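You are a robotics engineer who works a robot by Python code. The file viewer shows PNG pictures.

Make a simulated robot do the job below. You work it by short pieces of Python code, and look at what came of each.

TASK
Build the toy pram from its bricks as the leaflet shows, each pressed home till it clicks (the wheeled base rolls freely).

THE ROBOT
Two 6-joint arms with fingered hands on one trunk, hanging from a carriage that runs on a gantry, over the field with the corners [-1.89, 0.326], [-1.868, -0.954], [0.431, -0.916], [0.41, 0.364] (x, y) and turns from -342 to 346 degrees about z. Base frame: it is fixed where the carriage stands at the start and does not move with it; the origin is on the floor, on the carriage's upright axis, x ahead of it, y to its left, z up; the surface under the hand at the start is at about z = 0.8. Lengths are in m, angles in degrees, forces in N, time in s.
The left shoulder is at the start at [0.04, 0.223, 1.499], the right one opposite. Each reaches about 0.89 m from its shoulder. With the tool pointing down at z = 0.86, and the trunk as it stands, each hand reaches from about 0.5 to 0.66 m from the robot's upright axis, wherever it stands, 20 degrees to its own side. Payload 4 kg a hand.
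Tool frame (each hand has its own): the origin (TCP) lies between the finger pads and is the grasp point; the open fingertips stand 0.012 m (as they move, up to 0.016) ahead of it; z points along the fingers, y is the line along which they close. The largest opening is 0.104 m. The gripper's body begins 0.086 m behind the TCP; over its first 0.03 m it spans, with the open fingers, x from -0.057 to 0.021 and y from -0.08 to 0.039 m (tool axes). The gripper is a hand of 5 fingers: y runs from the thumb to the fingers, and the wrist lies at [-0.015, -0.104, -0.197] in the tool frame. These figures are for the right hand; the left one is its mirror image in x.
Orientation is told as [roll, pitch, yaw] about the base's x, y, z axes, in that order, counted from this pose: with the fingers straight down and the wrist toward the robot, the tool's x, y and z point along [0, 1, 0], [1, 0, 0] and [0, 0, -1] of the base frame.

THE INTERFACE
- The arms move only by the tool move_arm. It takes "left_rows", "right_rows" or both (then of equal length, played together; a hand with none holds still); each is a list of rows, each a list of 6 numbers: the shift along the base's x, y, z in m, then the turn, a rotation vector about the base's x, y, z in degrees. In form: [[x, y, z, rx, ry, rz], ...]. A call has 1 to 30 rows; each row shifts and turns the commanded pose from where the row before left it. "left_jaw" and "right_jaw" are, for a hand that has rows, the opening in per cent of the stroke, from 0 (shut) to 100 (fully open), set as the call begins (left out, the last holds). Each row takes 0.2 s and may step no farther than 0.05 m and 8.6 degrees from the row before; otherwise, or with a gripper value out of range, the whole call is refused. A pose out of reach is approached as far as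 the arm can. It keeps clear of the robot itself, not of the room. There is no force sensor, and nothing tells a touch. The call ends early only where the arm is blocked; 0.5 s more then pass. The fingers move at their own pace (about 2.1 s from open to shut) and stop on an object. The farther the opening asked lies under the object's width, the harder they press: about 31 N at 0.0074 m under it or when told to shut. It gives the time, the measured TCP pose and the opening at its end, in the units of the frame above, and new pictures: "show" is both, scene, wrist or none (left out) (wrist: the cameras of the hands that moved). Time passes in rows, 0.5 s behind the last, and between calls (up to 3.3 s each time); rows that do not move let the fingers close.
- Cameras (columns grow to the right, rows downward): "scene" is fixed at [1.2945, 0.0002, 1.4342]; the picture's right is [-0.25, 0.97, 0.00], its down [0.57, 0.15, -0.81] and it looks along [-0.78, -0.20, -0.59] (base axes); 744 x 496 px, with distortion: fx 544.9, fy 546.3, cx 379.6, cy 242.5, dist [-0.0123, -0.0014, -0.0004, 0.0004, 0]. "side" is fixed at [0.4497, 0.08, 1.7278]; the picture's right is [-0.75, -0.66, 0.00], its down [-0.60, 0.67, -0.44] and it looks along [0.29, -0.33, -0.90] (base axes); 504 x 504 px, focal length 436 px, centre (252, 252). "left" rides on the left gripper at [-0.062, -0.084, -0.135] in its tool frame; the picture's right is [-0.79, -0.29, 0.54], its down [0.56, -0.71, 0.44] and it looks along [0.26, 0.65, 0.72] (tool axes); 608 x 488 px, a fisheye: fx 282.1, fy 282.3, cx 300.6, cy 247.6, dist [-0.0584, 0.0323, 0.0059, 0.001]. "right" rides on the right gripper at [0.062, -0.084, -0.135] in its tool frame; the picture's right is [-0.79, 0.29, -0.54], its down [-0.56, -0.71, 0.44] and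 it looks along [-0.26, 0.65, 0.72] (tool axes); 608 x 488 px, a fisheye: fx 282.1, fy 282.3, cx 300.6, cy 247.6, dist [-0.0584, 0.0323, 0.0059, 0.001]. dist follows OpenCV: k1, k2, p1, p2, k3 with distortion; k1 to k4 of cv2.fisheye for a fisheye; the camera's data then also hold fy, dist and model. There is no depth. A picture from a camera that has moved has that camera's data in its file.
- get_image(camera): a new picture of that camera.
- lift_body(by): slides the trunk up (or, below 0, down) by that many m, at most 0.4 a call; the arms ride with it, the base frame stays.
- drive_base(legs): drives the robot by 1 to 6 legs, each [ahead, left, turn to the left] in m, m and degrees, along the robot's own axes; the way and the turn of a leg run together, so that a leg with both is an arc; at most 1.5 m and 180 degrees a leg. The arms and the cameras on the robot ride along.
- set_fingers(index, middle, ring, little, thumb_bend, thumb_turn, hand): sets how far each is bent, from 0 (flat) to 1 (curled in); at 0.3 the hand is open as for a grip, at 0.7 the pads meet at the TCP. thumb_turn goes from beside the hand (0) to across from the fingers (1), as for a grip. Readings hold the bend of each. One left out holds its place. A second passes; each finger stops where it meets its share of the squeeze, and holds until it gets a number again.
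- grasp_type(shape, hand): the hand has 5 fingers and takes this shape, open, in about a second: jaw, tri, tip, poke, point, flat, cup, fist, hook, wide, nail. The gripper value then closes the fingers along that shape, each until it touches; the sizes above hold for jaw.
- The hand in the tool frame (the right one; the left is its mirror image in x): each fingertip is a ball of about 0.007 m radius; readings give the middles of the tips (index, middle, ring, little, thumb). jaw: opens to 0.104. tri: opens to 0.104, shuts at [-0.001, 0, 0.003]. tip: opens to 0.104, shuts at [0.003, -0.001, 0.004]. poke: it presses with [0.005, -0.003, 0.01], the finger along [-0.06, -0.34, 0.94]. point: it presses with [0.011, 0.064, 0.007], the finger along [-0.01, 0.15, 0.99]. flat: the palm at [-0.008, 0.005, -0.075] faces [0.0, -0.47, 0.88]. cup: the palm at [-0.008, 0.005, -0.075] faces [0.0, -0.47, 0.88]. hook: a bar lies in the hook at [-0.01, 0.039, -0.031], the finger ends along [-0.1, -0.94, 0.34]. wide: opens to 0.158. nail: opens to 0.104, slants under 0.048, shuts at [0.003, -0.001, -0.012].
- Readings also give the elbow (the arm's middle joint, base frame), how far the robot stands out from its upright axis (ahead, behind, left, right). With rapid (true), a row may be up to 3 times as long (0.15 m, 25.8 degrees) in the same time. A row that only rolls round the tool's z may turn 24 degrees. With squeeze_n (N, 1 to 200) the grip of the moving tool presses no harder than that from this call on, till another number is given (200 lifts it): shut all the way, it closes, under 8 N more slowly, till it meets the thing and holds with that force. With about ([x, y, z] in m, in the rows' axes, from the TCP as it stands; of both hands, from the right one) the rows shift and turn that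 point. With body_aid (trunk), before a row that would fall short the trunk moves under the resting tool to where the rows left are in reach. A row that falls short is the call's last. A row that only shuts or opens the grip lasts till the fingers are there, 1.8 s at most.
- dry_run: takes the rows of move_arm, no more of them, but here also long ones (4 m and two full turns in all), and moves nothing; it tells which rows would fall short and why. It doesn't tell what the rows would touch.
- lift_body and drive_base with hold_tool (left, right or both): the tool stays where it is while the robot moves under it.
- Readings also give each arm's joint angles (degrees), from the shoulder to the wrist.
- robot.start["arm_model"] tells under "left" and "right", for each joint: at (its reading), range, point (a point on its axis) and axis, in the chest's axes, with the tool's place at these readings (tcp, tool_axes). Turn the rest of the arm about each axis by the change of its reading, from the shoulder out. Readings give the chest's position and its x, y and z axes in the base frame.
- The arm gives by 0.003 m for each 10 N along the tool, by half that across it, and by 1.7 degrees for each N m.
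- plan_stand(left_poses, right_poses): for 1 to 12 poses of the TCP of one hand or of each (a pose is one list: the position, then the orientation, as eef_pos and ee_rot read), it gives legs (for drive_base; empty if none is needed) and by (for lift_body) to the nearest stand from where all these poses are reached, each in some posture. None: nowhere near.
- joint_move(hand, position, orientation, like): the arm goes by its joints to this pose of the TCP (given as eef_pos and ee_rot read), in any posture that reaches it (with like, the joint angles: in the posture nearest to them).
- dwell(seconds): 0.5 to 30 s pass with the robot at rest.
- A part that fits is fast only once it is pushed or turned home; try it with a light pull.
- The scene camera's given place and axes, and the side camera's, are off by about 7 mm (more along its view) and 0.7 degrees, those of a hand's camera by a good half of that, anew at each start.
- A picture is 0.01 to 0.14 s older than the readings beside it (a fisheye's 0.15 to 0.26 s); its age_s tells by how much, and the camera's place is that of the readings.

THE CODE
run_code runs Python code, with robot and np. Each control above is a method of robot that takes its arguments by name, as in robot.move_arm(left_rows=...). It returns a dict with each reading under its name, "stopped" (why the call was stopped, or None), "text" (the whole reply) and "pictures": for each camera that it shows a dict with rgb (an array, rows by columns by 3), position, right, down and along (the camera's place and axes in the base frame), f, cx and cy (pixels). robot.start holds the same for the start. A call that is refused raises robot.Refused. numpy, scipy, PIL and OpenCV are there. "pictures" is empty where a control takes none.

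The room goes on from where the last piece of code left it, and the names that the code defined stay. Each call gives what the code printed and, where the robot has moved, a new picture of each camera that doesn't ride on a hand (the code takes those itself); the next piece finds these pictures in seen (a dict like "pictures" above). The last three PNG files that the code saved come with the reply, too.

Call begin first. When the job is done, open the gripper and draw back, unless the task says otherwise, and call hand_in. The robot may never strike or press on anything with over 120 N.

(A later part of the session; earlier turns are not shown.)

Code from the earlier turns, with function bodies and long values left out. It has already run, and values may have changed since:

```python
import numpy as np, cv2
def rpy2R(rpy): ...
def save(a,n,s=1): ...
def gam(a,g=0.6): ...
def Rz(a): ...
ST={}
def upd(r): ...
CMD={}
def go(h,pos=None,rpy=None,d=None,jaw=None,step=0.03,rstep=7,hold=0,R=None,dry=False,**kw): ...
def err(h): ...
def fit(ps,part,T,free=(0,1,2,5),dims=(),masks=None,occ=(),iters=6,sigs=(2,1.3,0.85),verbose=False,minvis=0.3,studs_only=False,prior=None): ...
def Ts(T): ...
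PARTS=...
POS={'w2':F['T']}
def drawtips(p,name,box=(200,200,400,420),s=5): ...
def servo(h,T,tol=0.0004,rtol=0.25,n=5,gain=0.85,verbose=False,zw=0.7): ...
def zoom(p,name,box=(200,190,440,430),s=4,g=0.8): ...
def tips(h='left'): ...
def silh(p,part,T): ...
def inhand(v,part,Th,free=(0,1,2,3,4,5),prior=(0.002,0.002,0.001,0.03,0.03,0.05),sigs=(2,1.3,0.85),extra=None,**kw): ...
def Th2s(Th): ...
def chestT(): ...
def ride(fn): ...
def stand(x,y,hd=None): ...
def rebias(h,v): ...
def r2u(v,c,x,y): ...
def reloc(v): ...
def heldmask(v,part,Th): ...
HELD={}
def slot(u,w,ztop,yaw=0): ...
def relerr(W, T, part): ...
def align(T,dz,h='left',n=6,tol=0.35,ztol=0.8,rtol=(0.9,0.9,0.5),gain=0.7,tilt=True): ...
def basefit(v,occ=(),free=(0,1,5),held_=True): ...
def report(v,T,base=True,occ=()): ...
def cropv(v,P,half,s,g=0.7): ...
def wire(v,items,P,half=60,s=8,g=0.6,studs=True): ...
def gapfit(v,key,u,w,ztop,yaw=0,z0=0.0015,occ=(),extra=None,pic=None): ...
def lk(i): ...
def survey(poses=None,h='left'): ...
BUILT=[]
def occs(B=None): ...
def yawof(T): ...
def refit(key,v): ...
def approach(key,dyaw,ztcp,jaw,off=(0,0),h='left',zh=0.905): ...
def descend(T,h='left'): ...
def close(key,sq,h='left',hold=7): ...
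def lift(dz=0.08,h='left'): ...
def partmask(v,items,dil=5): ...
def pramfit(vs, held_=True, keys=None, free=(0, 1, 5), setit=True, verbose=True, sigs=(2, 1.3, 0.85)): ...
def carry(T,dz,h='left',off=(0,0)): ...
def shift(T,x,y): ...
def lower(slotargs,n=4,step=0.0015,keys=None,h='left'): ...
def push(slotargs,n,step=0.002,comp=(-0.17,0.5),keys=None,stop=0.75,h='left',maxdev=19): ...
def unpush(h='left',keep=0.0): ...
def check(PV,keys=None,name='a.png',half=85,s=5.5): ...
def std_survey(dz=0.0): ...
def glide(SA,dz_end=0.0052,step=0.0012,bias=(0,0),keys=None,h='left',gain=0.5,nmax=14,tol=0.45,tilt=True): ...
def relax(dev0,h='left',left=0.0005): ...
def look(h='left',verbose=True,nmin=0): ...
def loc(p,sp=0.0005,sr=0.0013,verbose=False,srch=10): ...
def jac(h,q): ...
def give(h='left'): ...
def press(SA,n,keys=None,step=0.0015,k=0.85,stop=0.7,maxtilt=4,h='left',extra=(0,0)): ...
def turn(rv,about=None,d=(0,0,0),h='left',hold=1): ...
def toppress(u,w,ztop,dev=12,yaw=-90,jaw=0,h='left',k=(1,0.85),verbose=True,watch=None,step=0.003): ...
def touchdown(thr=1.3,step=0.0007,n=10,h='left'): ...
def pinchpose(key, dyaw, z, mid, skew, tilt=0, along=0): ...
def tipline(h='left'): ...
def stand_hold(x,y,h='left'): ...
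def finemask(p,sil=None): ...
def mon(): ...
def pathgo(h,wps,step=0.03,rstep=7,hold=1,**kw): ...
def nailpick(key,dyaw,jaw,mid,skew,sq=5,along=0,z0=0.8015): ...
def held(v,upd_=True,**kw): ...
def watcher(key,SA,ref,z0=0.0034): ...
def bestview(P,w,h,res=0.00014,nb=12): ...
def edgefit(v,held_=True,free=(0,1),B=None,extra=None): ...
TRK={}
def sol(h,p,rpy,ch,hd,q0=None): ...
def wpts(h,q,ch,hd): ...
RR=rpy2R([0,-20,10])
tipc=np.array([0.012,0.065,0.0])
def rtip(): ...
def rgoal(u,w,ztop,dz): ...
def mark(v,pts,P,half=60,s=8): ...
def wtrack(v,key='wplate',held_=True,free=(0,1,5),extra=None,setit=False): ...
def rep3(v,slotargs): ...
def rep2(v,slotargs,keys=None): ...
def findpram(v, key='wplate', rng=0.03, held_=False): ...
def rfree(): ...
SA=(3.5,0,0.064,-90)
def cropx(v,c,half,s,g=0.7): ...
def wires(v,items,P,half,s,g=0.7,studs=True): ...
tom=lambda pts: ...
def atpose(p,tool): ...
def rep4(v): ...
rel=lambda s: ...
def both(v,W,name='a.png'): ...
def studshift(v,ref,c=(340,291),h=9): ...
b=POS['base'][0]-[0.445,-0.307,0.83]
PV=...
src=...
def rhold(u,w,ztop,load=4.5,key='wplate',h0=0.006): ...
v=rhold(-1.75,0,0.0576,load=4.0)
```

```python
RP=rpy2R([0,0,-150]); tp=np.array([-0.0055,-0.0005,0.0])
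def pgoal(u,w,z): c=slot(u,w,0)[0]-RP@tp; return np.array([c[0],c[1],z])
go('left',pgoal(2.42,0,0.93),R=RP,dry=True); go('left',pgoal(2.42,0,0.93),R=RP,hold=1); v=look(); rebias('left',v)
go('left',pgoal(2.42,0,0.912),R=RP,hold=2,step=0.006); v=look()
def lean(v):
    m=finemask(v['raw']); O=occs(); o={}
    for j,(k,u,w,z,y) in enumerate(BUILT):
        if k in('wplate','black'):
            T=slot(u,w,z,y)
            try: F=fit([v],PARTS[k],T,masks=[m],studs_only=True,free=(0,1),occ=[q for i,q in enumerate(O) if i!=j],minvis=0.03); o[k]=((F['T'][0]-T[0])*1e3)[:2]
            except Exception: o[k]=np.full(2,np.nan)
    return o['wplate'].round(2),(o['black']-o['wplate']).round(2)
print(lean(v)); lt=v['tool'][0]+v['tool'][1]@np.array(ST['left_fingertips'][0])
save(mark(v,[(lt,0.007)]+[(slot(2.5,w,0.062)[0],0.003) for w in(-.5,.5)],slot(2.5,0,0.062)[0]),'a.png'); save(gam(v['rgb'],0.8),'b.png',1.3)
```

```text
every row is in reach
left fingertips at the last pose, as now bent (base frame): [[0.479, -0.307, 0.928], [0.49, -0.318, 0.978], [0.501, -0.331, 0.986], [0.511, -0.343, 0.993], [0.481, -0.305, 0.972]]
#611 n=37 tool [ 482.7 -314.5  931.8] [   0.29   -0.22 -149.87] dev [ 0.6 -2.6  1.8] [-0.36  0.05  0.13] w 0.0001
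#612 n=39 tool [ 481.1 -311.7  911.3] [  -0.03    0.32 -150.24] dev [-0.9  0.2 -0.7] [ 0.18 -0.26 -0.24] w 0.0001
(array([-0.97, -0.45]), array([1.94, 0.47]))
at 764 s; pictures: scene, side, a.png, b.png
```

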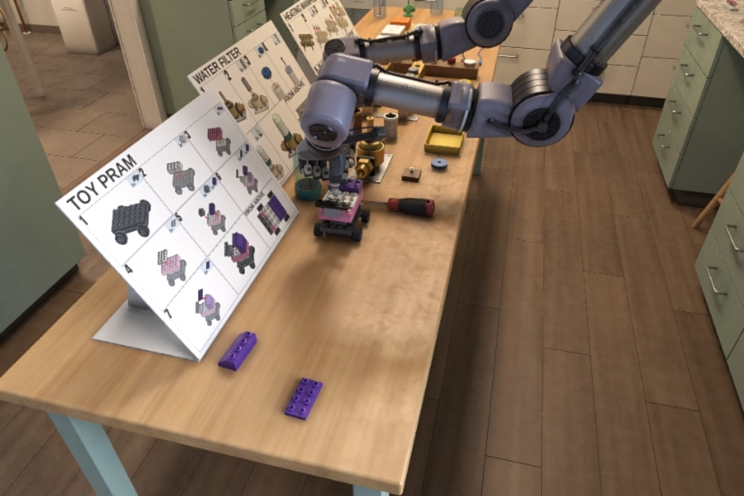

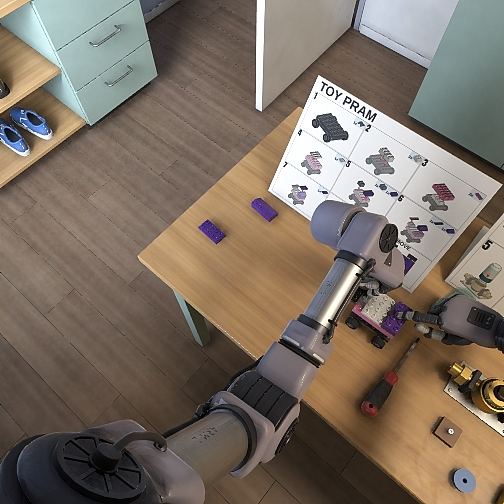

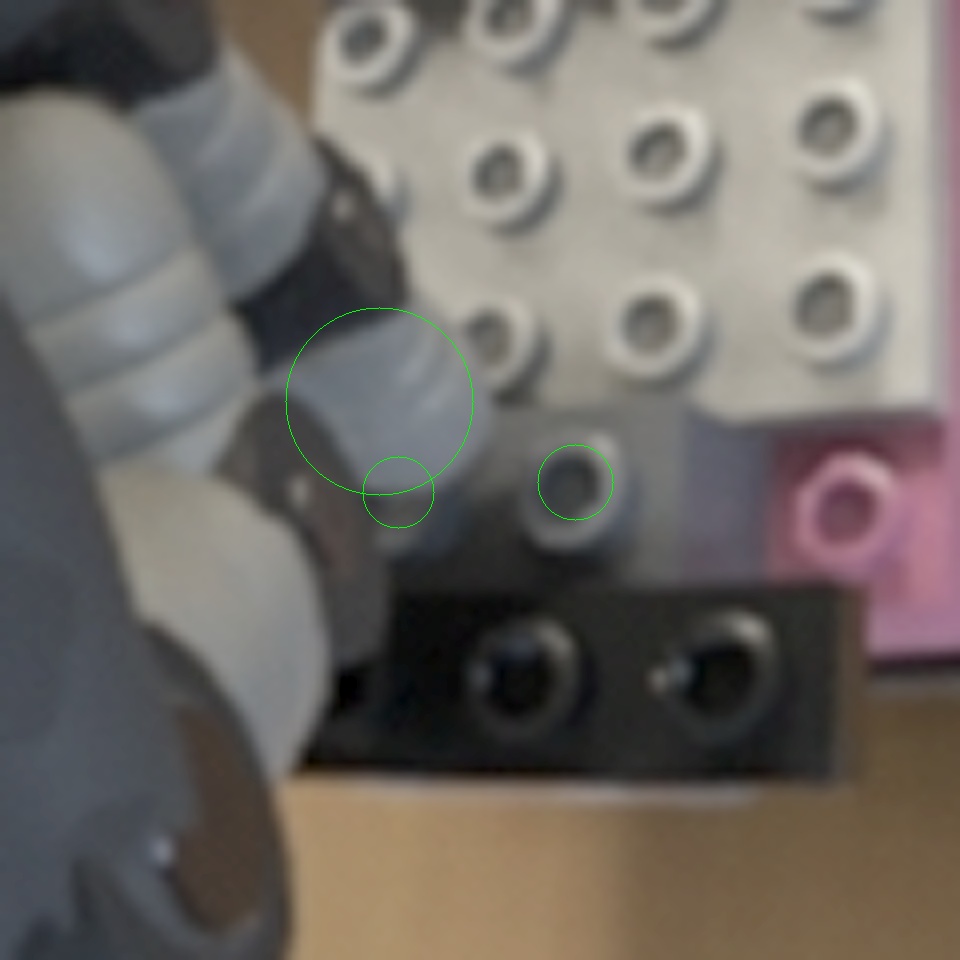

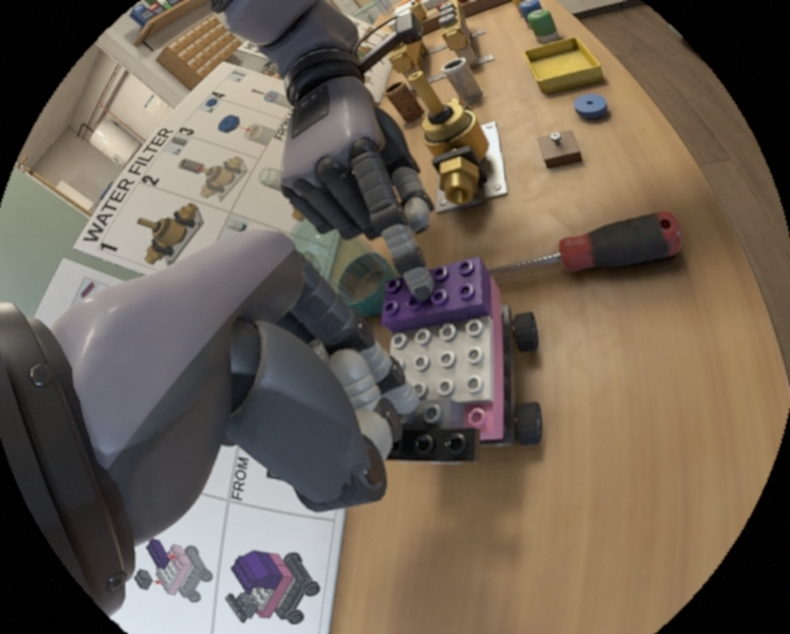

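```python
go('left',d=[0.0008,0,-0.003],hold=1); v=look(verbose=False); d0=v['dev'].copy(); g=give()[0]; print(g); tot=np.zeros(3)
for i in range(14):
    e=v['dev']-d0; dd=-0.0012*(np.array([0.85*g[0],0.85*g[1],1]) if e[2]>0.9 else np.array([0,0,1.])); go('left',d=dd,hold=1)
    if e[2]>0.9: tot+=dd
    v=look(verbose=False); e=v['dev']-d0; print(v['id'],(v['tool'][0]*1e3).round(1),'give',e.round(1),*lean(v))
    if e[2]>6: break
save(mark(v,[],slot(2.5,0,0.062)[0]),'a.png')
```

```text
[-0.01529946 -0.75973711  1.        ]
614 [ 482.  -311.6  907.2] give [ 0.2 -0.5 -0.5] [-0.68 -0.42] [0.19 1.43]
615 [ 481.7 -311.4  906.1] give [-0.1 -0.3 -0.4] [-1.24 -0.48] [0.19 1.44]
616 [ 481.5 -311.2  905.2] give [-0.3 -0.1 -0.1] [-1.26 -0.42] [1.67 0.25]
617 [ 481.2 -310.7  904.3] give [-0.6  0.4  0.2] [-1.19 -0.49] [1.94 0.34]
618 [ 481.3 -310.6  903.5] give [-0.5  0.5  0.6] [-0.75 -0.46] [0.05 1.76]
619 [ 481.  -311.7  902. ] give [-0.8 -0.6  0.3] [-0.91 -0.42] [0.15 1.6 ]
620 [ 480.9 -311.2  902.1] give [-0.9 -0.1  1.6] [-0.81 -0.38] [0.05 1.61]
621 [ 480.8 -311.3  901.6] give [-1.  -0.9  2.2] [-0.86 -0.42] [1.39 0.25]
622 [ 480.8 -311.3  900.6] give [-1.  -1.8  2.5] [ 0.02 -0.39] [0.54 0.27]
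623 [ 480.6 -311.3  900.5] give [-1.2 -2.5  3.6] [ 0.44 -0.3 ] [0.13 0.29]
624 [ 480.9 -311.   900.6] give [-1.  -3.   4.9] [ 0.07 -0.25] [-0.01 -0.08]
625 [ 480.8 -311.1  900.4] give [-1.1 -3.8  5.9] [ 0.55 -0.21] [ 0.07 -0.03]
626 [ 480.8 -310.9  900.2] give [-1.1 -4.5  6.9] [ 1.06 -0.22] [0.05 0.13]
at 775 s; pictures: scene, side, a.png
```

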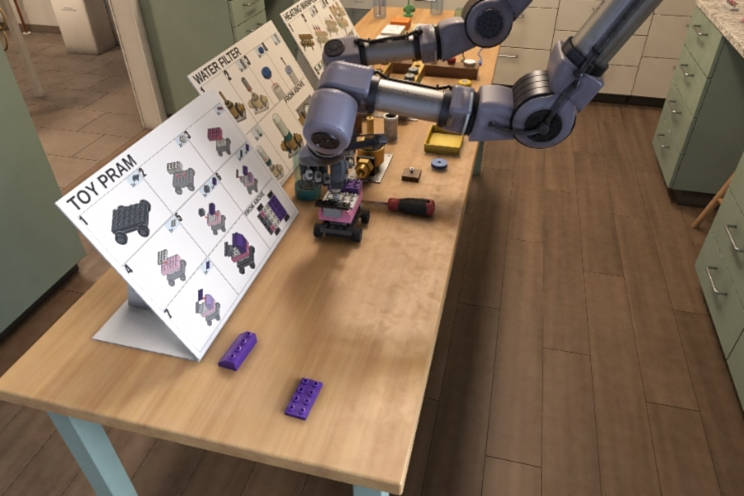

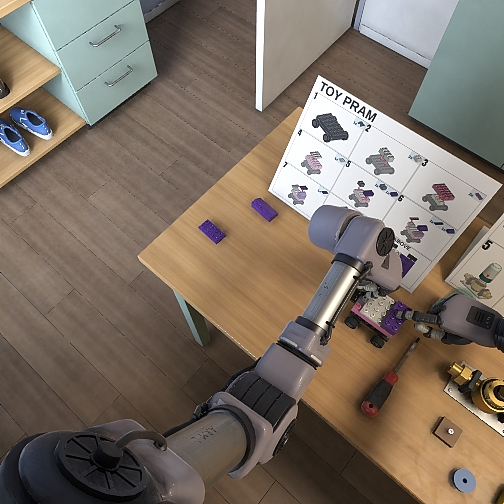

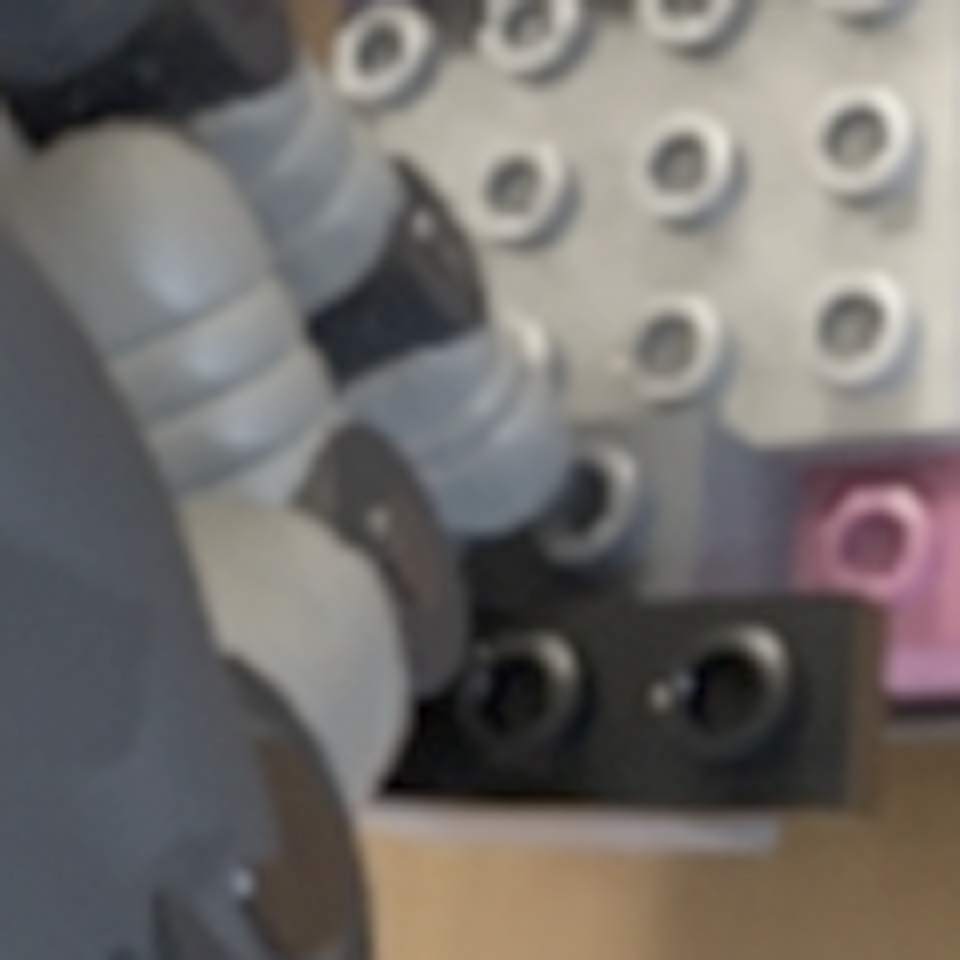

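```python
go('left',d=-tot,step=0.0015); go('left',d=[0,0,0.008],step=0.002); go('left',d=[0,0,0.02],step=0.01); go('left',d=[0.05,0,0.005]); v=look(); print(lean(v))
rfree(); upd(robot.grasp_type(shape='tri',hand='left')); go('left',[0.55,-0.30,0.93],[0,0,-100],jaw=40,hold=1); v=look(); print(Ts(findpram(v)))
go('right',d=[0,0,0.03]); go('right',[0.22,-0.31,1.02],[0,-10,-20]); go('right',[0.10,-0.25,1.04],[0,0,-78])
def survey2(dz=0.0):
    b=POS['base'][0]-[0.445,-0.307,0.83]+[0,0,dz]
    return survey([(np.array(p)+b,r) for p,r in (([0.555,-0.30,0.925],[0,0,-90]),([0.545,-0.335,0.925],[0,0,-130]),([0.555,-0.25,0.92],[-20,0,-65]),([0.56,-0.24,0.90],[-35,0,-90]))])
PV=survey2(); check(PV,half=95,s=4.8)
```

```text
#627 n=45 tool [ 531.5 -312.3  932.2] [  -0.01    0.37 -150.22] dev [-1.4 -0.5 -1.4] [ 0.19 -0.31 -0.22] w 0.0001
(array([0.63, 0.79]), array([ 3.59, -0.24]))
#628 n=85 tool [ 547.7 -297.   928.1] [  -0.42    0.23 -100.19] dev [-2.3  3.  -1.9] [ 0.3   0.37 -0.19] w 0.0414
coarse (np.float64(32.70251061629411), np.float64(-0.001999999999999974))
[ 440.2  -308.11  830.  ] [0.   0.   5.15]
pram [ 440.1  -308.24  830.  ] [0.   0.   5.19]
   base off [-1.47  0.15  0.41] [-0.06 -0.69 -0.  ] sd [0.43 0.44 0.78] 2
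   w2 off [0. 0. 0.] [ 0.  0. -0.] sd [3. 3. 3.] 0
   w1 off [0. 0. 0.] [ 0.  0. -0.] sd [3. 3. 3.] 0
   pink1 off [0. 0. 0.] [ 0.  0. -0.] sd [3. 3. 3.] 0
   pink2 off [-1.47  0.05  0.6 ] [ 0.38 -0.38  0.56] sd [0.2  0.43 0.69] 3
   wplate off [-1.56  0.05  0.38] [ 0.07  0.1  -0.19] sd [0.06 0.07 0.1 ] 4
   pbrick off [-1.75  0.07  0.1 ] [-0.14  0.26 -0.02] sd [0.09 0.08 0.11] 4
   grey off [ 2.35 -0.46  0.49] [-0.23  1.7  -0.07] sd [0.1  0.14 0.25] 4
   black off [ 3.06 -0.1  -1.62] [-0.1   3.41 -0.34] sd [0.07 0.14 0.21] 4
at 800 s; pictures: scene, side, a.png
```

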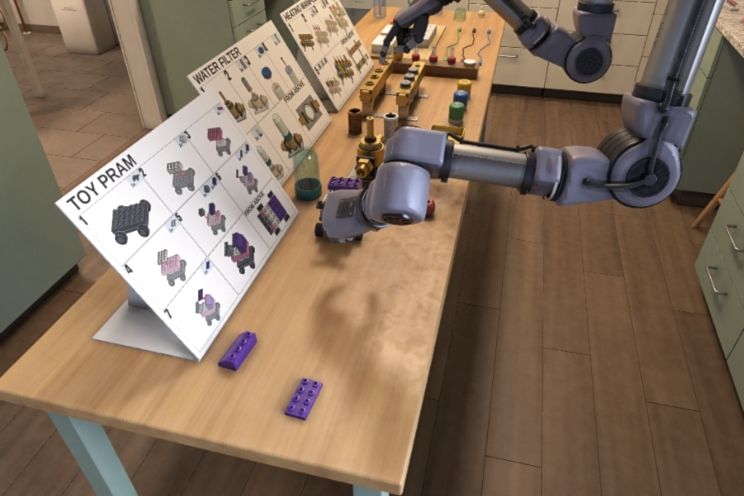

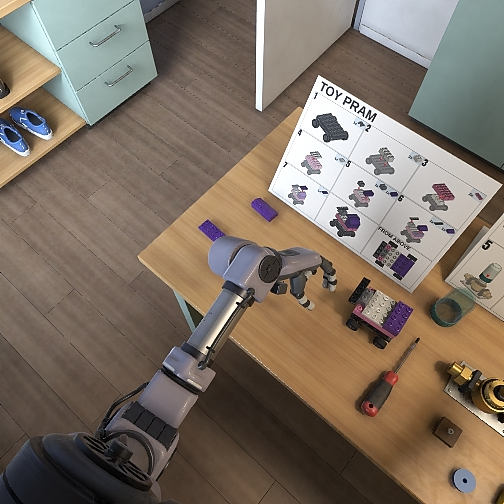

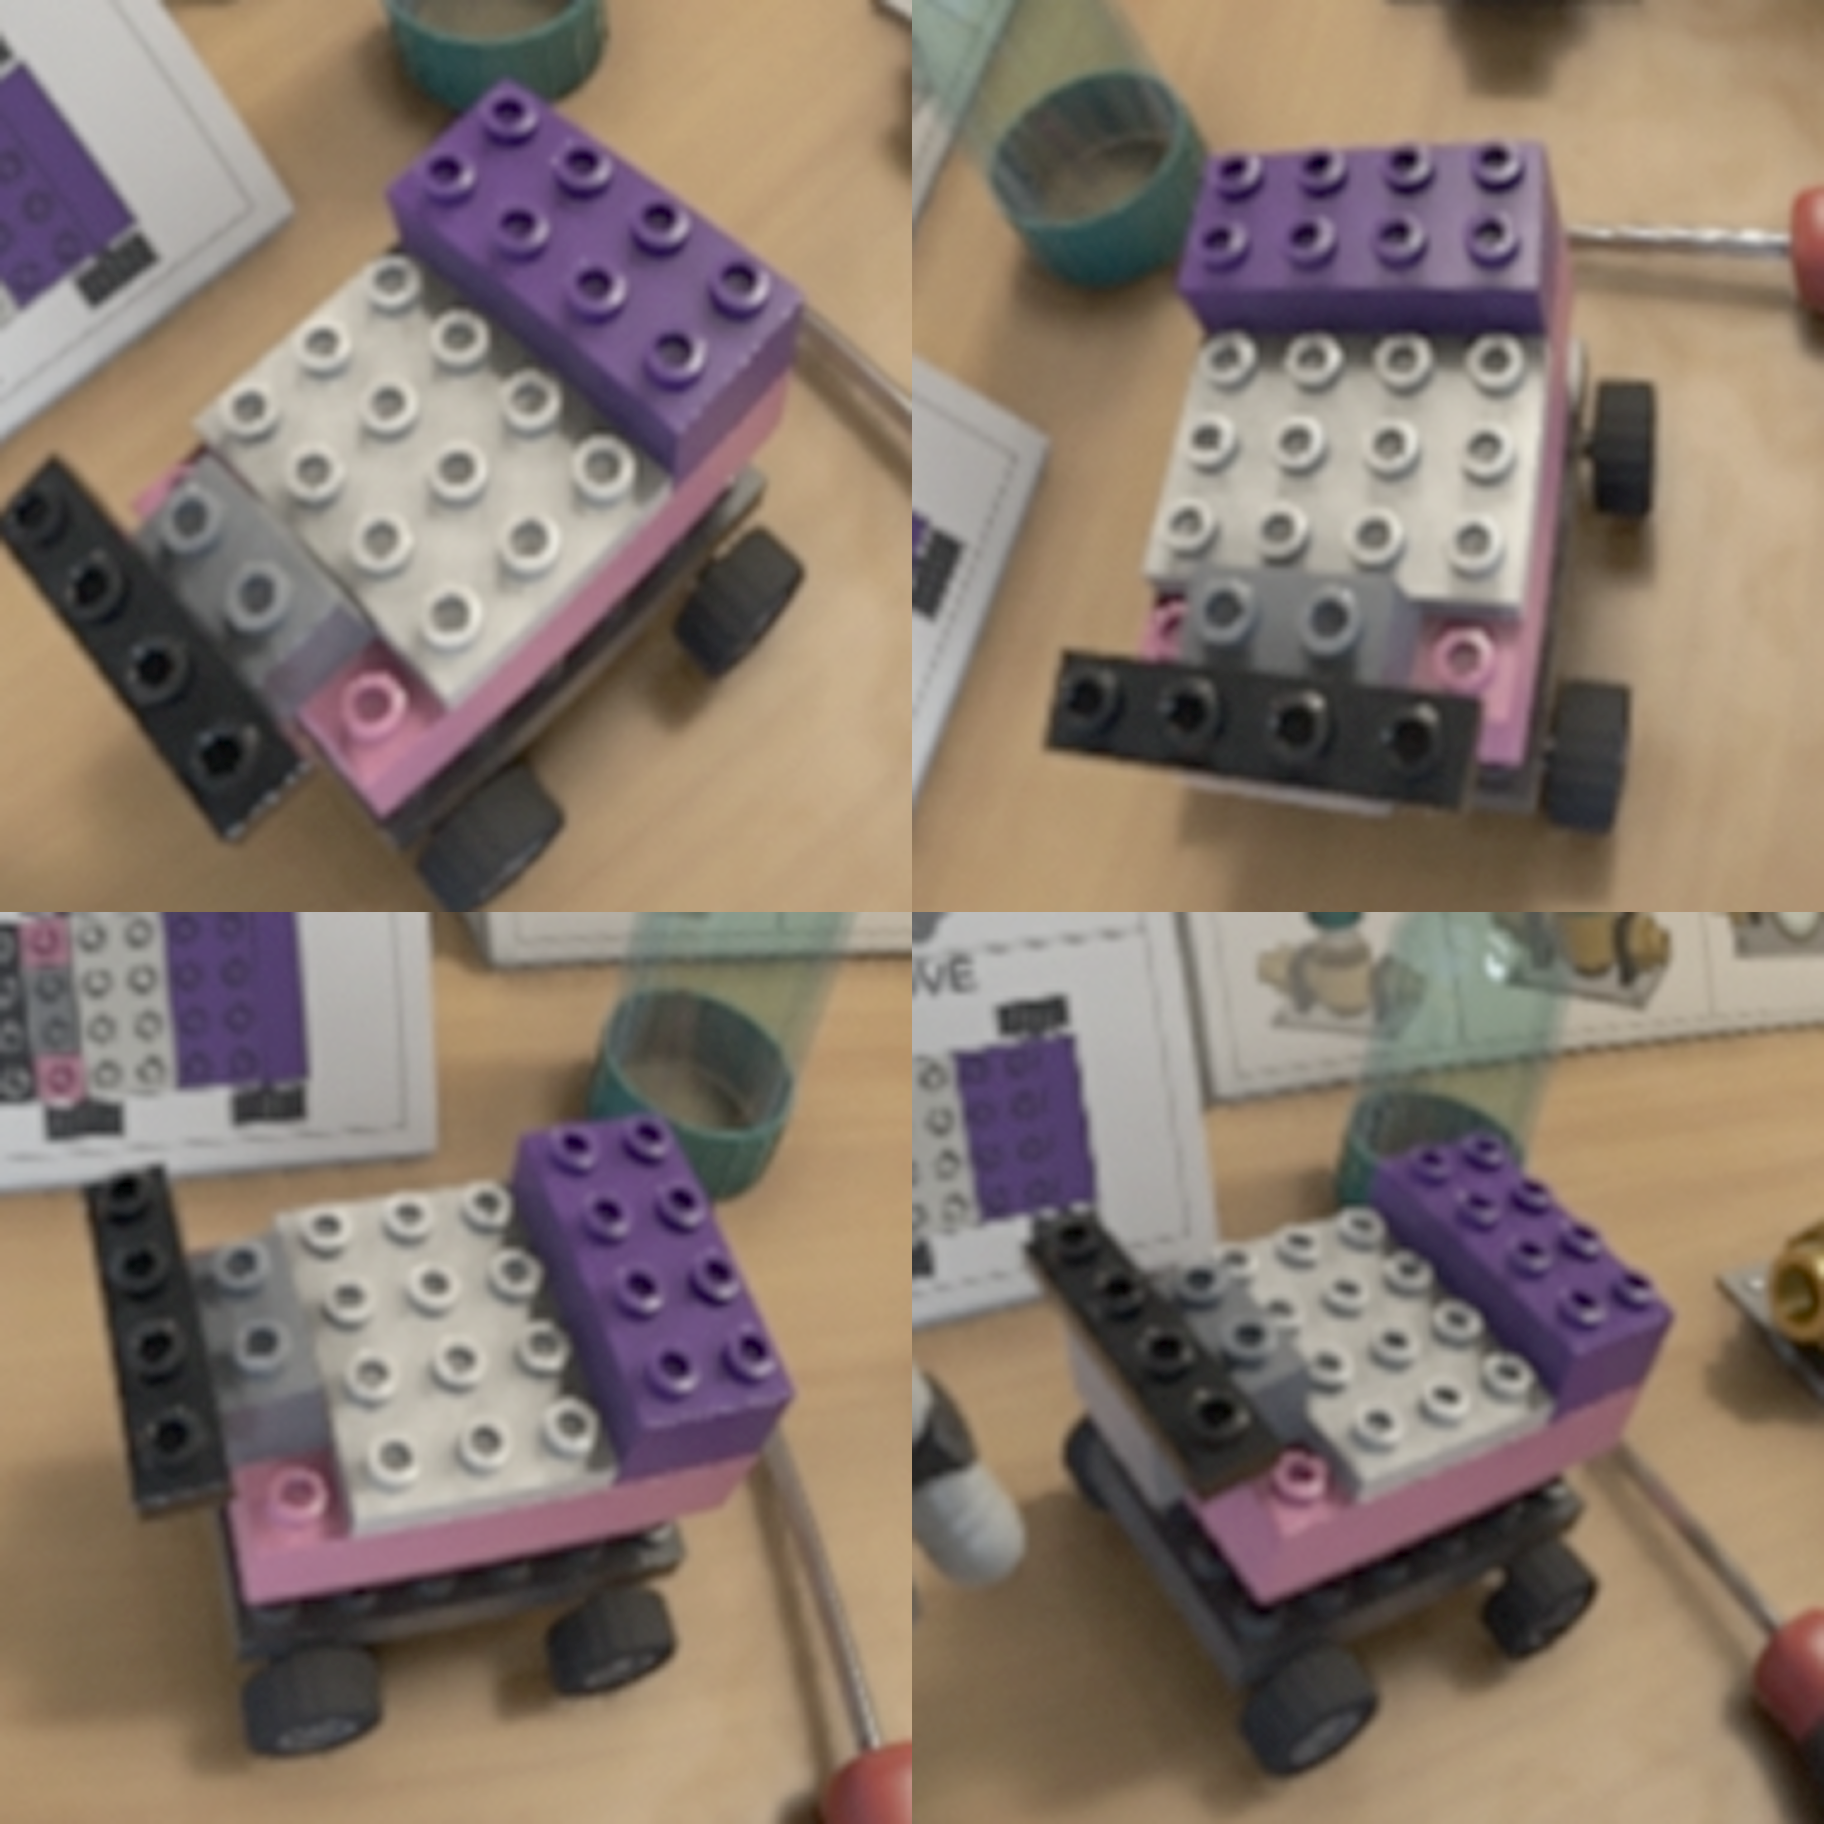

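```python
POS['base']=pramfit(PV,held_=False,keys=['wplate','pbrick'],verbose=False); print(Ts(POS['base']))
go('left',[0.56,-0.29,0.93],[0,0,-95]); upd(robot.grasp_type(shape='poke',hand='left')); go('left',hold=1); v=look(); rebias('left',v)
go('right',[0.22,-0.31,1.02],[0,-10,-20]); go('right',rgoal(-1.8,0,0.0576,0.06),R=RR,hold=1)
v=rhold(-1.75,0,0.0576,load=1.5)
ax=POS['base'][1][:,0]
for i in range(5):
    go('right',d=ax*0.0035,step=0.0009,hold=1); v=look(verbose=False); TRK['B']=shift(POS['base'],0.0032,0); POS['base']=wtrack(v,held_=False); TRK.clear(); print(Ts(POS['base']),err('right')[0],(rtip()*1e3).round(1))
save(gam(v['rgb'],0.8),'a.png',1.5)
```

```text
[ 438.38 -308.48  830.  ] [0.   0.   5.07]
#633 n=108 tool [ 557.1 -286.5  929.9] [ -0.21   0.3  -97.62] dev [-2.9  3.5 -0.1] [ 0.33  0.18 -2.62] w 0.0
[ 405.4 -311.6  899.2] [-3.   1.   0.6] -5.2 pram [0.05 0.15 0.  ] 5.02
[ 406.1 -310.5  899.4] [-2.3  2.1  2.3] -3.7 pram [0.02 0.14 0.  ] 5.05
[ 406.7 -311.7  897. ] [-1.7  0.9  1.4] -2.2 pram [-0.11  0.14  0.  ] 4.95
[ 406.2 -311.5  895.5] [-2.2  1.1  1.4] -0.7 pram [-1.11  0.05  0.  ] 4.94
[ 406.8 -308.9  897. ] [-2.4  1.6  3.1] 0.8 pram [-0.22  0.12  0.  ] 5.04
[ 439.8 -308.2  830. ] [0.   0.   4.95] [-2.8 -0.5  4. ] [ 409.1 -312.1  897.3]
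[ 443.53 -307.94  830.  ] [0.   0.   5.05] [-2.9  0.1  4.5] [ 411.  -310.8  896.9]
[ 448.29 -307.03  830.  ] [0.   0.   4.21] [-2.   1.1  3. ] [ 416.9 -309.2  895.9]
[ 451.36 -306.78  830.01] [0.   0.   4.23] [-1.5  2.1  4.4] [ 420.8 -307.9  897.4]
[ 456.08 -306.53  830.03] [0.   0.   4.14] [-2.2  0.5  2.7] [ 423.6 -309.2  895.7]
at 820 s; pictures: scene, side, a.png
```

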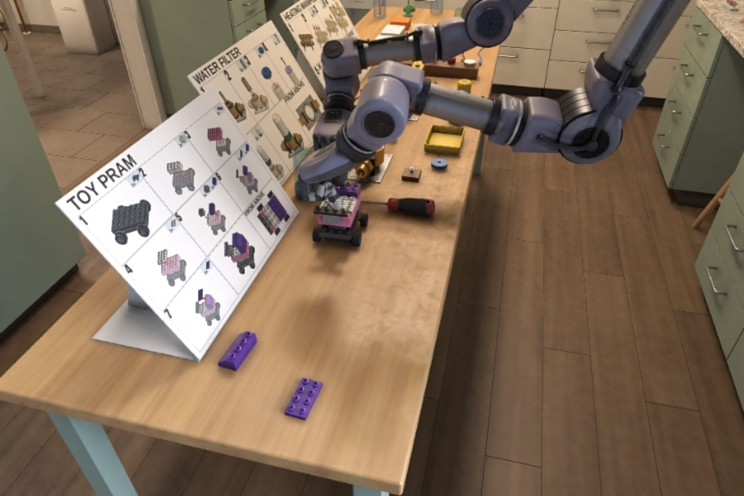

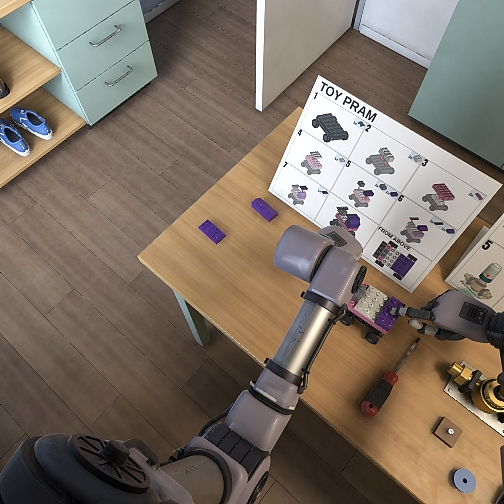

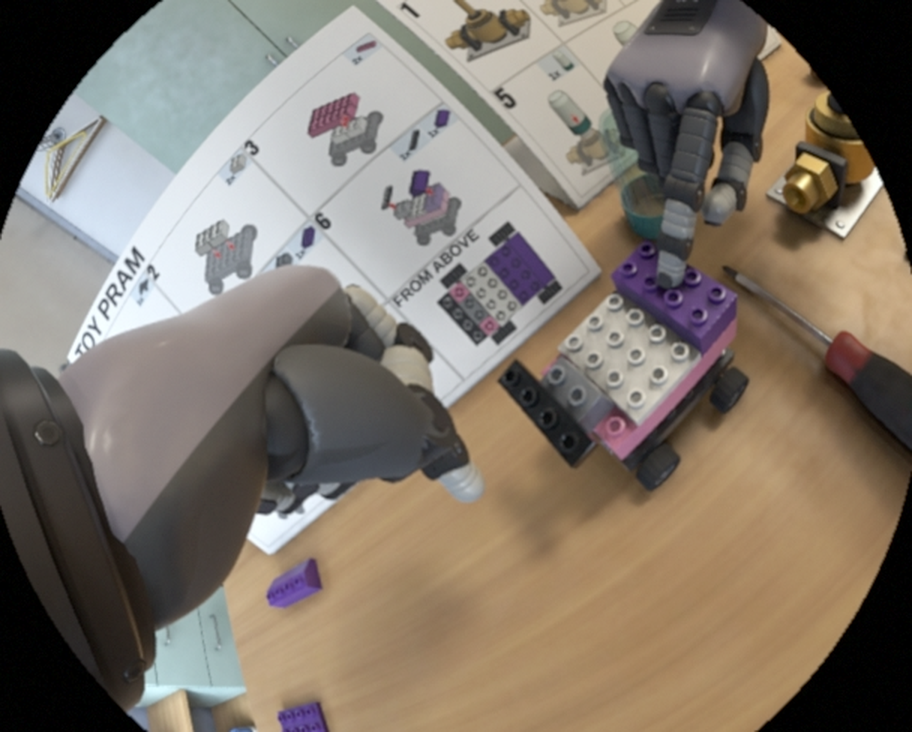

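```python
print(ST['left_fingertips'],ST['left_bend'],ST['left_shape'])
go('left',d=[0.01,0.0,0.025]); upd(robot.grasp_type(shape='nail',hand='left')); go('left',jaw=25,hold=4); print(ST['left_fingertips'],ST['left_bend'])
upd(robot.grasp_type(shape='poke',hand='left')); go('left',hold=3); print(ST['left_fingertips'],ST['left_bend'])
v=look(); save(gam(v['rgb'],0.8),'a.png',1.5)
```

```text
[[-0.004, -0.0129, -0.0006], [0.0104, -0.0035, -0.0476], [0.0261, -0.0066, -0.0547], [0.0422, -0.0096, -0.0624], [-0.0142, 0.0303, -0.0636]] [0.75, 0.93, 0.95, 0.96, 1.0, 0.86] poke
[[-0.0044, -0.0194, -0.0307], [0.0104, -0.0035, -0.0476], [0.0261, -0.0066, -0.0547], [0.0422, -0.0096, -0.0624], [-0.0146, 0.0408, -0.0564]] [0.87, 0.93, 0.95, 0.96, 1.0, 0.86]
[[-0.0049, 0.0001, 0.0031], [0.0094, -0.0035, -0.0473], [0.0254, -0.0076, -0.056], [0.0415, -0.0095, -0.0618], [-0.0066, -0.0036, -0.0407]] [0.71, 0.93, 0.95, 0.96, 1.0, 1.0]
#644 n=96 tool [ 566.1 -286.6  954.7] [ -0.19   0.3  -97.61] dev [-1.  -0.1 -0.2] [-0.   -0.02  0.01] w 0.0
at 827 s; pictures: scene, side, a.png
```

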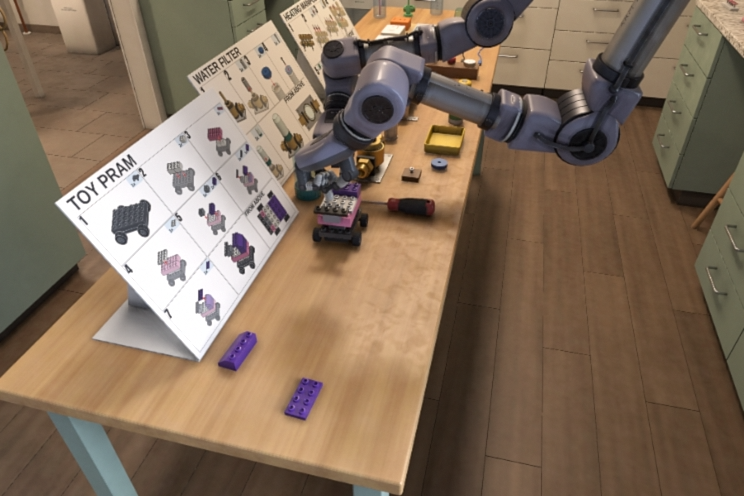

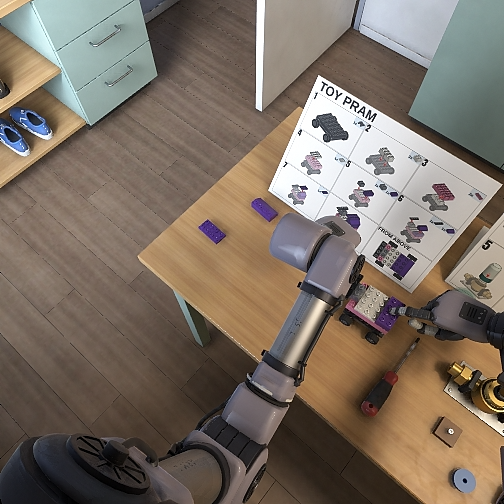

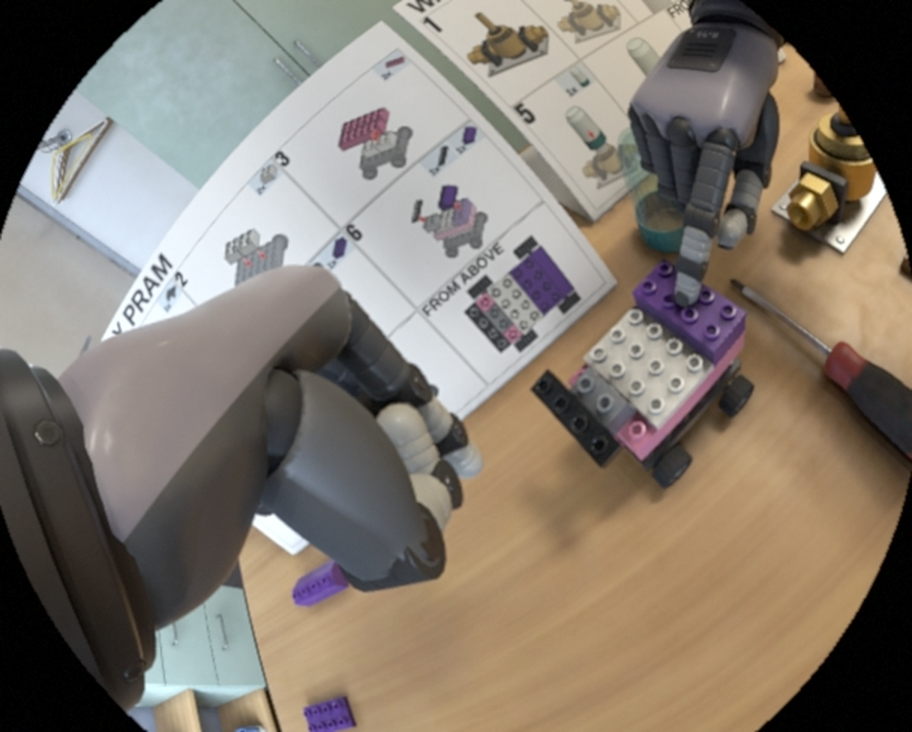

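```python
LN={'black':np.array([0.0052,0,0]),'wplate':np.zeros(3)}
def lean(v):
    m=finemask(v['raw']); O=occs(); o={}
    for j,(k,u,w,z,y) in enumerate(BUILT):
        if k in('wplate','black'):
            T=slot(u,w,z,y); T1=(T[0]+LN[k],T[1])
            F=fit([v],PARTS[k],T1,masks=[m],studs_only=True,free=(0,1),occ=[(q[0],(q[1][0]+LN['black']*(BUILT[i][0] in('grey','black')),q[1][1])) for i,q in enumerate(O) if i!=j],minvis=0.03,sigs=(1.6,0.85))
            LN[k]=F['T'][0]-T[0]; o[k]=(POS['base'][1].T@LN[k]*1e3)[:2]
    return o['wplate'].round(2),(o['black']-o['wplate']).round(2)
POS['base']=(POS['base'][0]*[1,1,0]+[0,0,0.83],Rz(yawof(POS['base']))); print(Ts(wtrack(v,held_=False)))
RP=rpy2R([0,0,-147]); uu=2.5+(4.5-1.3)/16
go('left',pgoal(uu,0,0.93),R=RP,hold=1); v=look(); rebias('left',v); print(lean(v))
go('left',pgoal(uu,0,0.909),R=RP,hold=2,step=0.006); v=look(); print(lean(v)); lt=v['tool'][0]+v['tool'][1]@np.array(ST['left_fingertips'][0]); print(POS['base'][1].T@(lt-POS['base'][0]))
Tb=slot(*SA); save(np.hstack([mark(v,[(lt,0.007)],slot(2.5,0,0.062)[0]),wires(v,[(PARTS['black'],(Tb[0]+LN['black'],Tb[1]),(0,255,0))],slot(2.5,0,0.062)[0],60,8)]),'a.png')
```

```text
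[ 455.89 -306.48  830.  ] [0.  0.  4.1]
#645 n=44 tool [ 501.8 -310.1  929.1] [   0.11    0.02 -146.79] dev [ 0.1 -1.8 -0.9] [-0.08 -0.08  0.21] w 0.0
(array([-0.58, -0.34]), array([5.04, 0.79]))
#646 n=50 tool [ 503.1 -308.6  909.4] [   0.1    -0.02 -146.65] dev [ 1.3 -0.3  0.4] [-0.1  -0.04  0.35] w 0.0
(array([-0.45, -0.33]), array([5.23, 0.98]))
[ 0.04422403 -0.00126805  0.07627908]
at 830 s; pictures: scene, side, a.png
```

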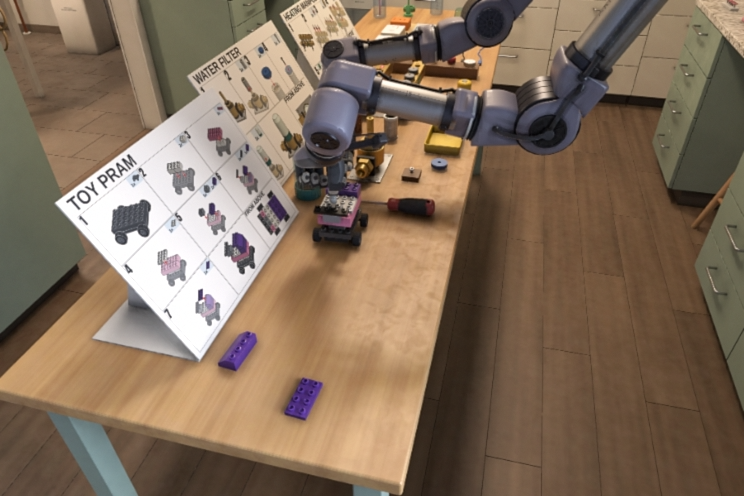

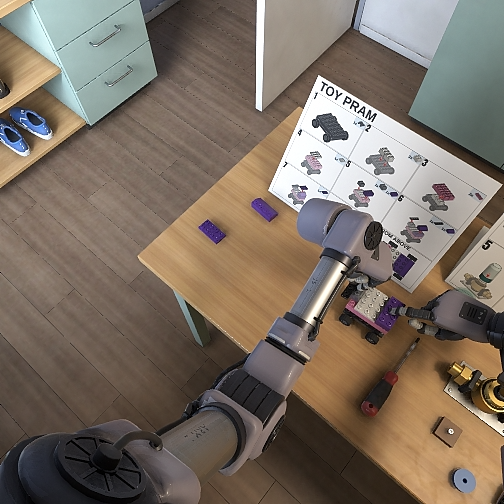

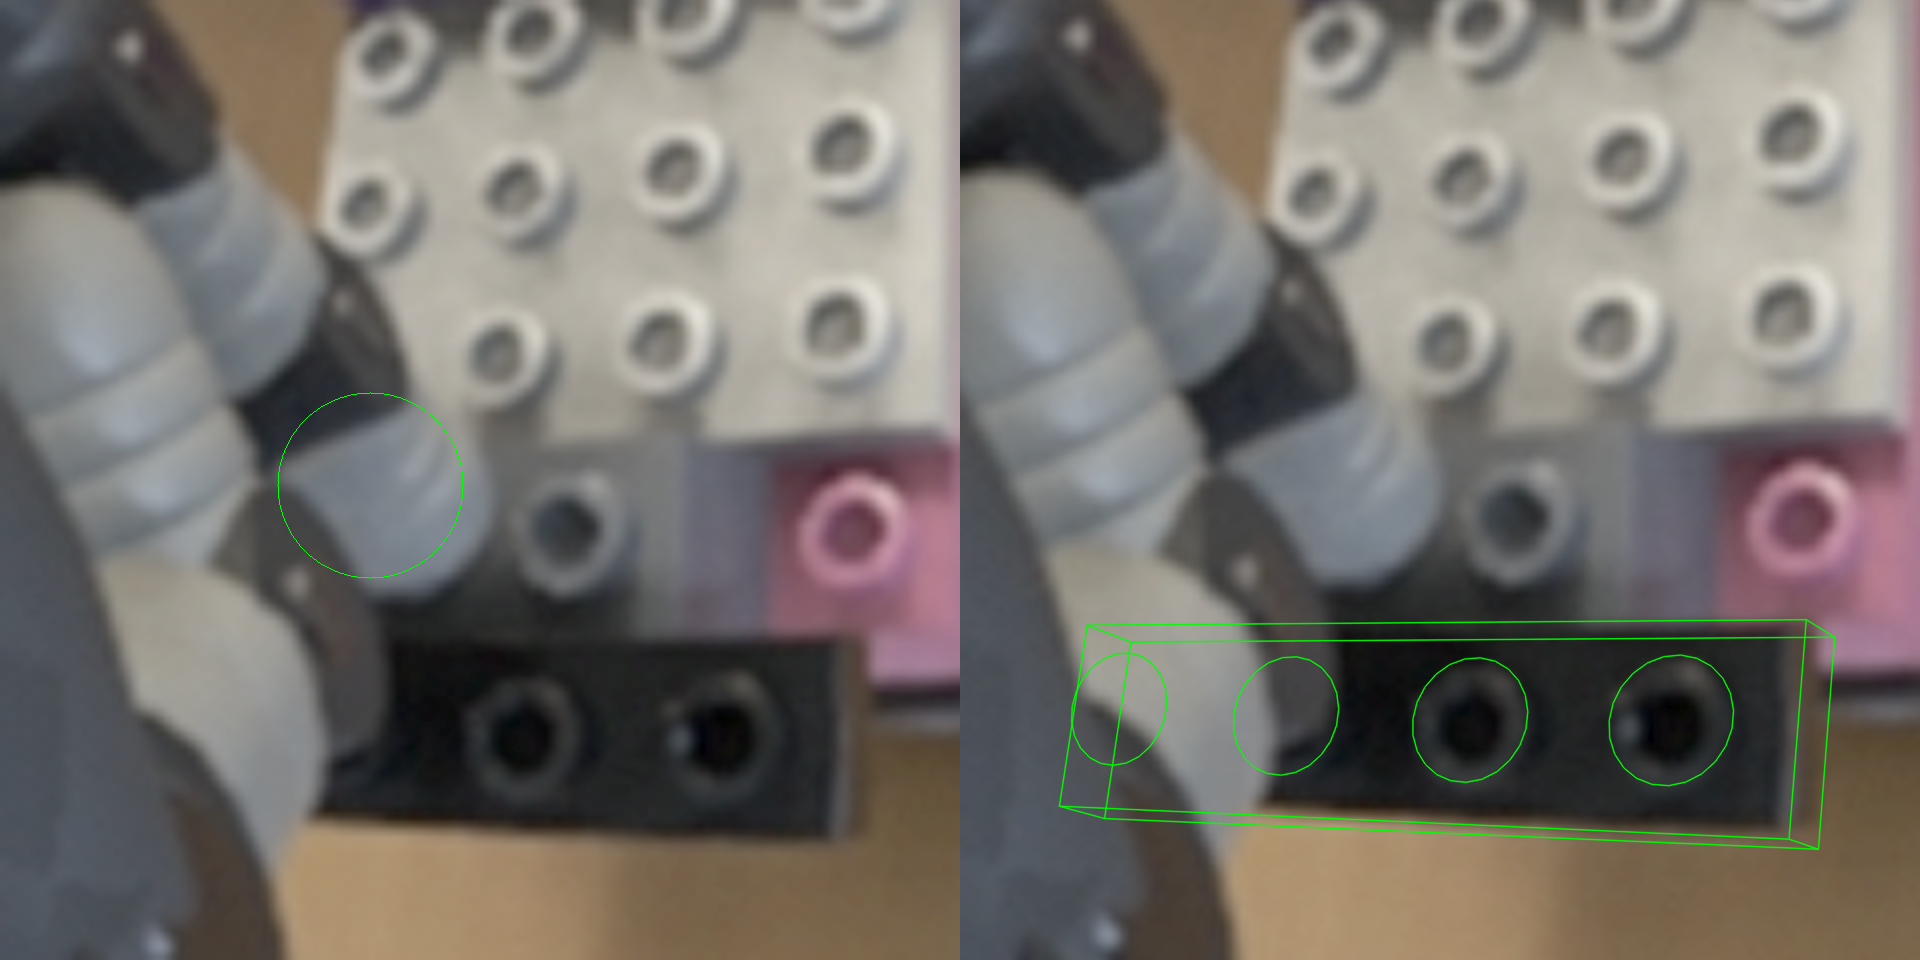

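```python
Bx=POS['base'][1]
go('left',d=Bx@np.array([-0.002,0.0008,-0.003]),hold=1); v=look(verbose=False); d0=v['dev'].copy(); w0,l=lean(v); g=give()[0]; print(g,w0,l); w=w0.copy(); tot=np.zeros(3)
for i in range(16):
    e=v['dev']-d0; touch=e[2]>0.7
    dx=0 if not touch else np.clip(-0.6*(w[0]-w0[0]+0.4)-(0.35 if l[0]>0.6 else 0.1),-1.2,0.3)
    dd=Bx@np.array([dx,-0.7*g[1]*touch,-0.9])*1e-3; go('left',d=dd,hold=1); tot+=dd*touch
    v=look(verbose=False); e=v['dev']-d0; w,l=lean(v); print(v['id'],(v['tool'][0]*1e3).round(1),'give',e.round(1),'pram',(w-w0).round(2),'lean',l,'dx',round(dx,2))
    if e[2]>6 or (e[2]>4.3 and l[0]<0.3): break
save(mark(v,[],slot(2.5,0,0.062)[0]),'a.png'); print(ST['left_fingertips'][0],err('right')[0])
```

```text
[ 0.00435314 -0.75030363  1.        ] [-0.53 -0.35] [5.43 0.97]
648 [ 500.4 -307.   905.3] give [0.  0.8 0.9] pram [0.03 0.1 ] lean [5.03 0.89] dx 0
649 [ 499.1 -306.5  904.4] give [-0.6  0.9  0.9] pram [-0.51  0.04] lean [5.18 0.79] dx -0.61
650 [ 499.2 -306.5  904.4] give [-0.2  0.4  1.8] pram [0.07 0.06] lean [5.16 0.69] dx -0.28
651 [ 498.7 -305.5  903.4] give [-0.   0.9  1.7] pram [0.1  0.12] lean [5.17 0.98] dx -0.63
652 [ 498.6 -304.7  902.9] give [0.5 1.1 2.1] pram [0.14 0.23] lean [4.66 1.08] dx -0.65
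653 [ 497.6 -304.7  903. ] give [0.3 0.7 3.1] pram [-0.01  0.09] lean [3.35 1.39] dx -0.67
654 [ 496.5 -304.1  902.1] give [-0.2  0.8  3.1] pram [1.34 0.12] lean [0.5  1.76] dx -0.58
655 [ 495.2 -304.7  901.4] give [-0.4 -0.2  3.3] pram [0.88 0.15] lean [0.64 1.8 ] dx -1.14
656 [ 494.7 -304.9  901. ] give [ 0.3 -0.8  3.8] pram [0.89 0.16] lean [0.24 1.84] dx -1.12
657 [ 493.5 -304.3  900. ] give [ 0.  -0.7  3.7] pram [-0.52  0.02] lean [0.14 1.17] dx -0.87
658 [ 493.5 -304.1  899.4] give [ 0.1 -1.   4. ] pram [0.54 0.14] lean [-0.13  1.31] dx -0.03
659 [ 492.4 -303.4  898.5] give [-0.3 -0.8  4. ] pram [1.16 0.09] lean [-0.06  1.31] dx -0.66
660 [ 492.  -303.6  897.9] give [ 0.3 -1.4  4.3] pram [1.06 0.13] lean [-0.57 -0.82] dx -1.04
[-0.006, 0.0017, 0.0042] [-1.8  0.6  3.5]
at 842 s; pictures: scene, side, a.png
```

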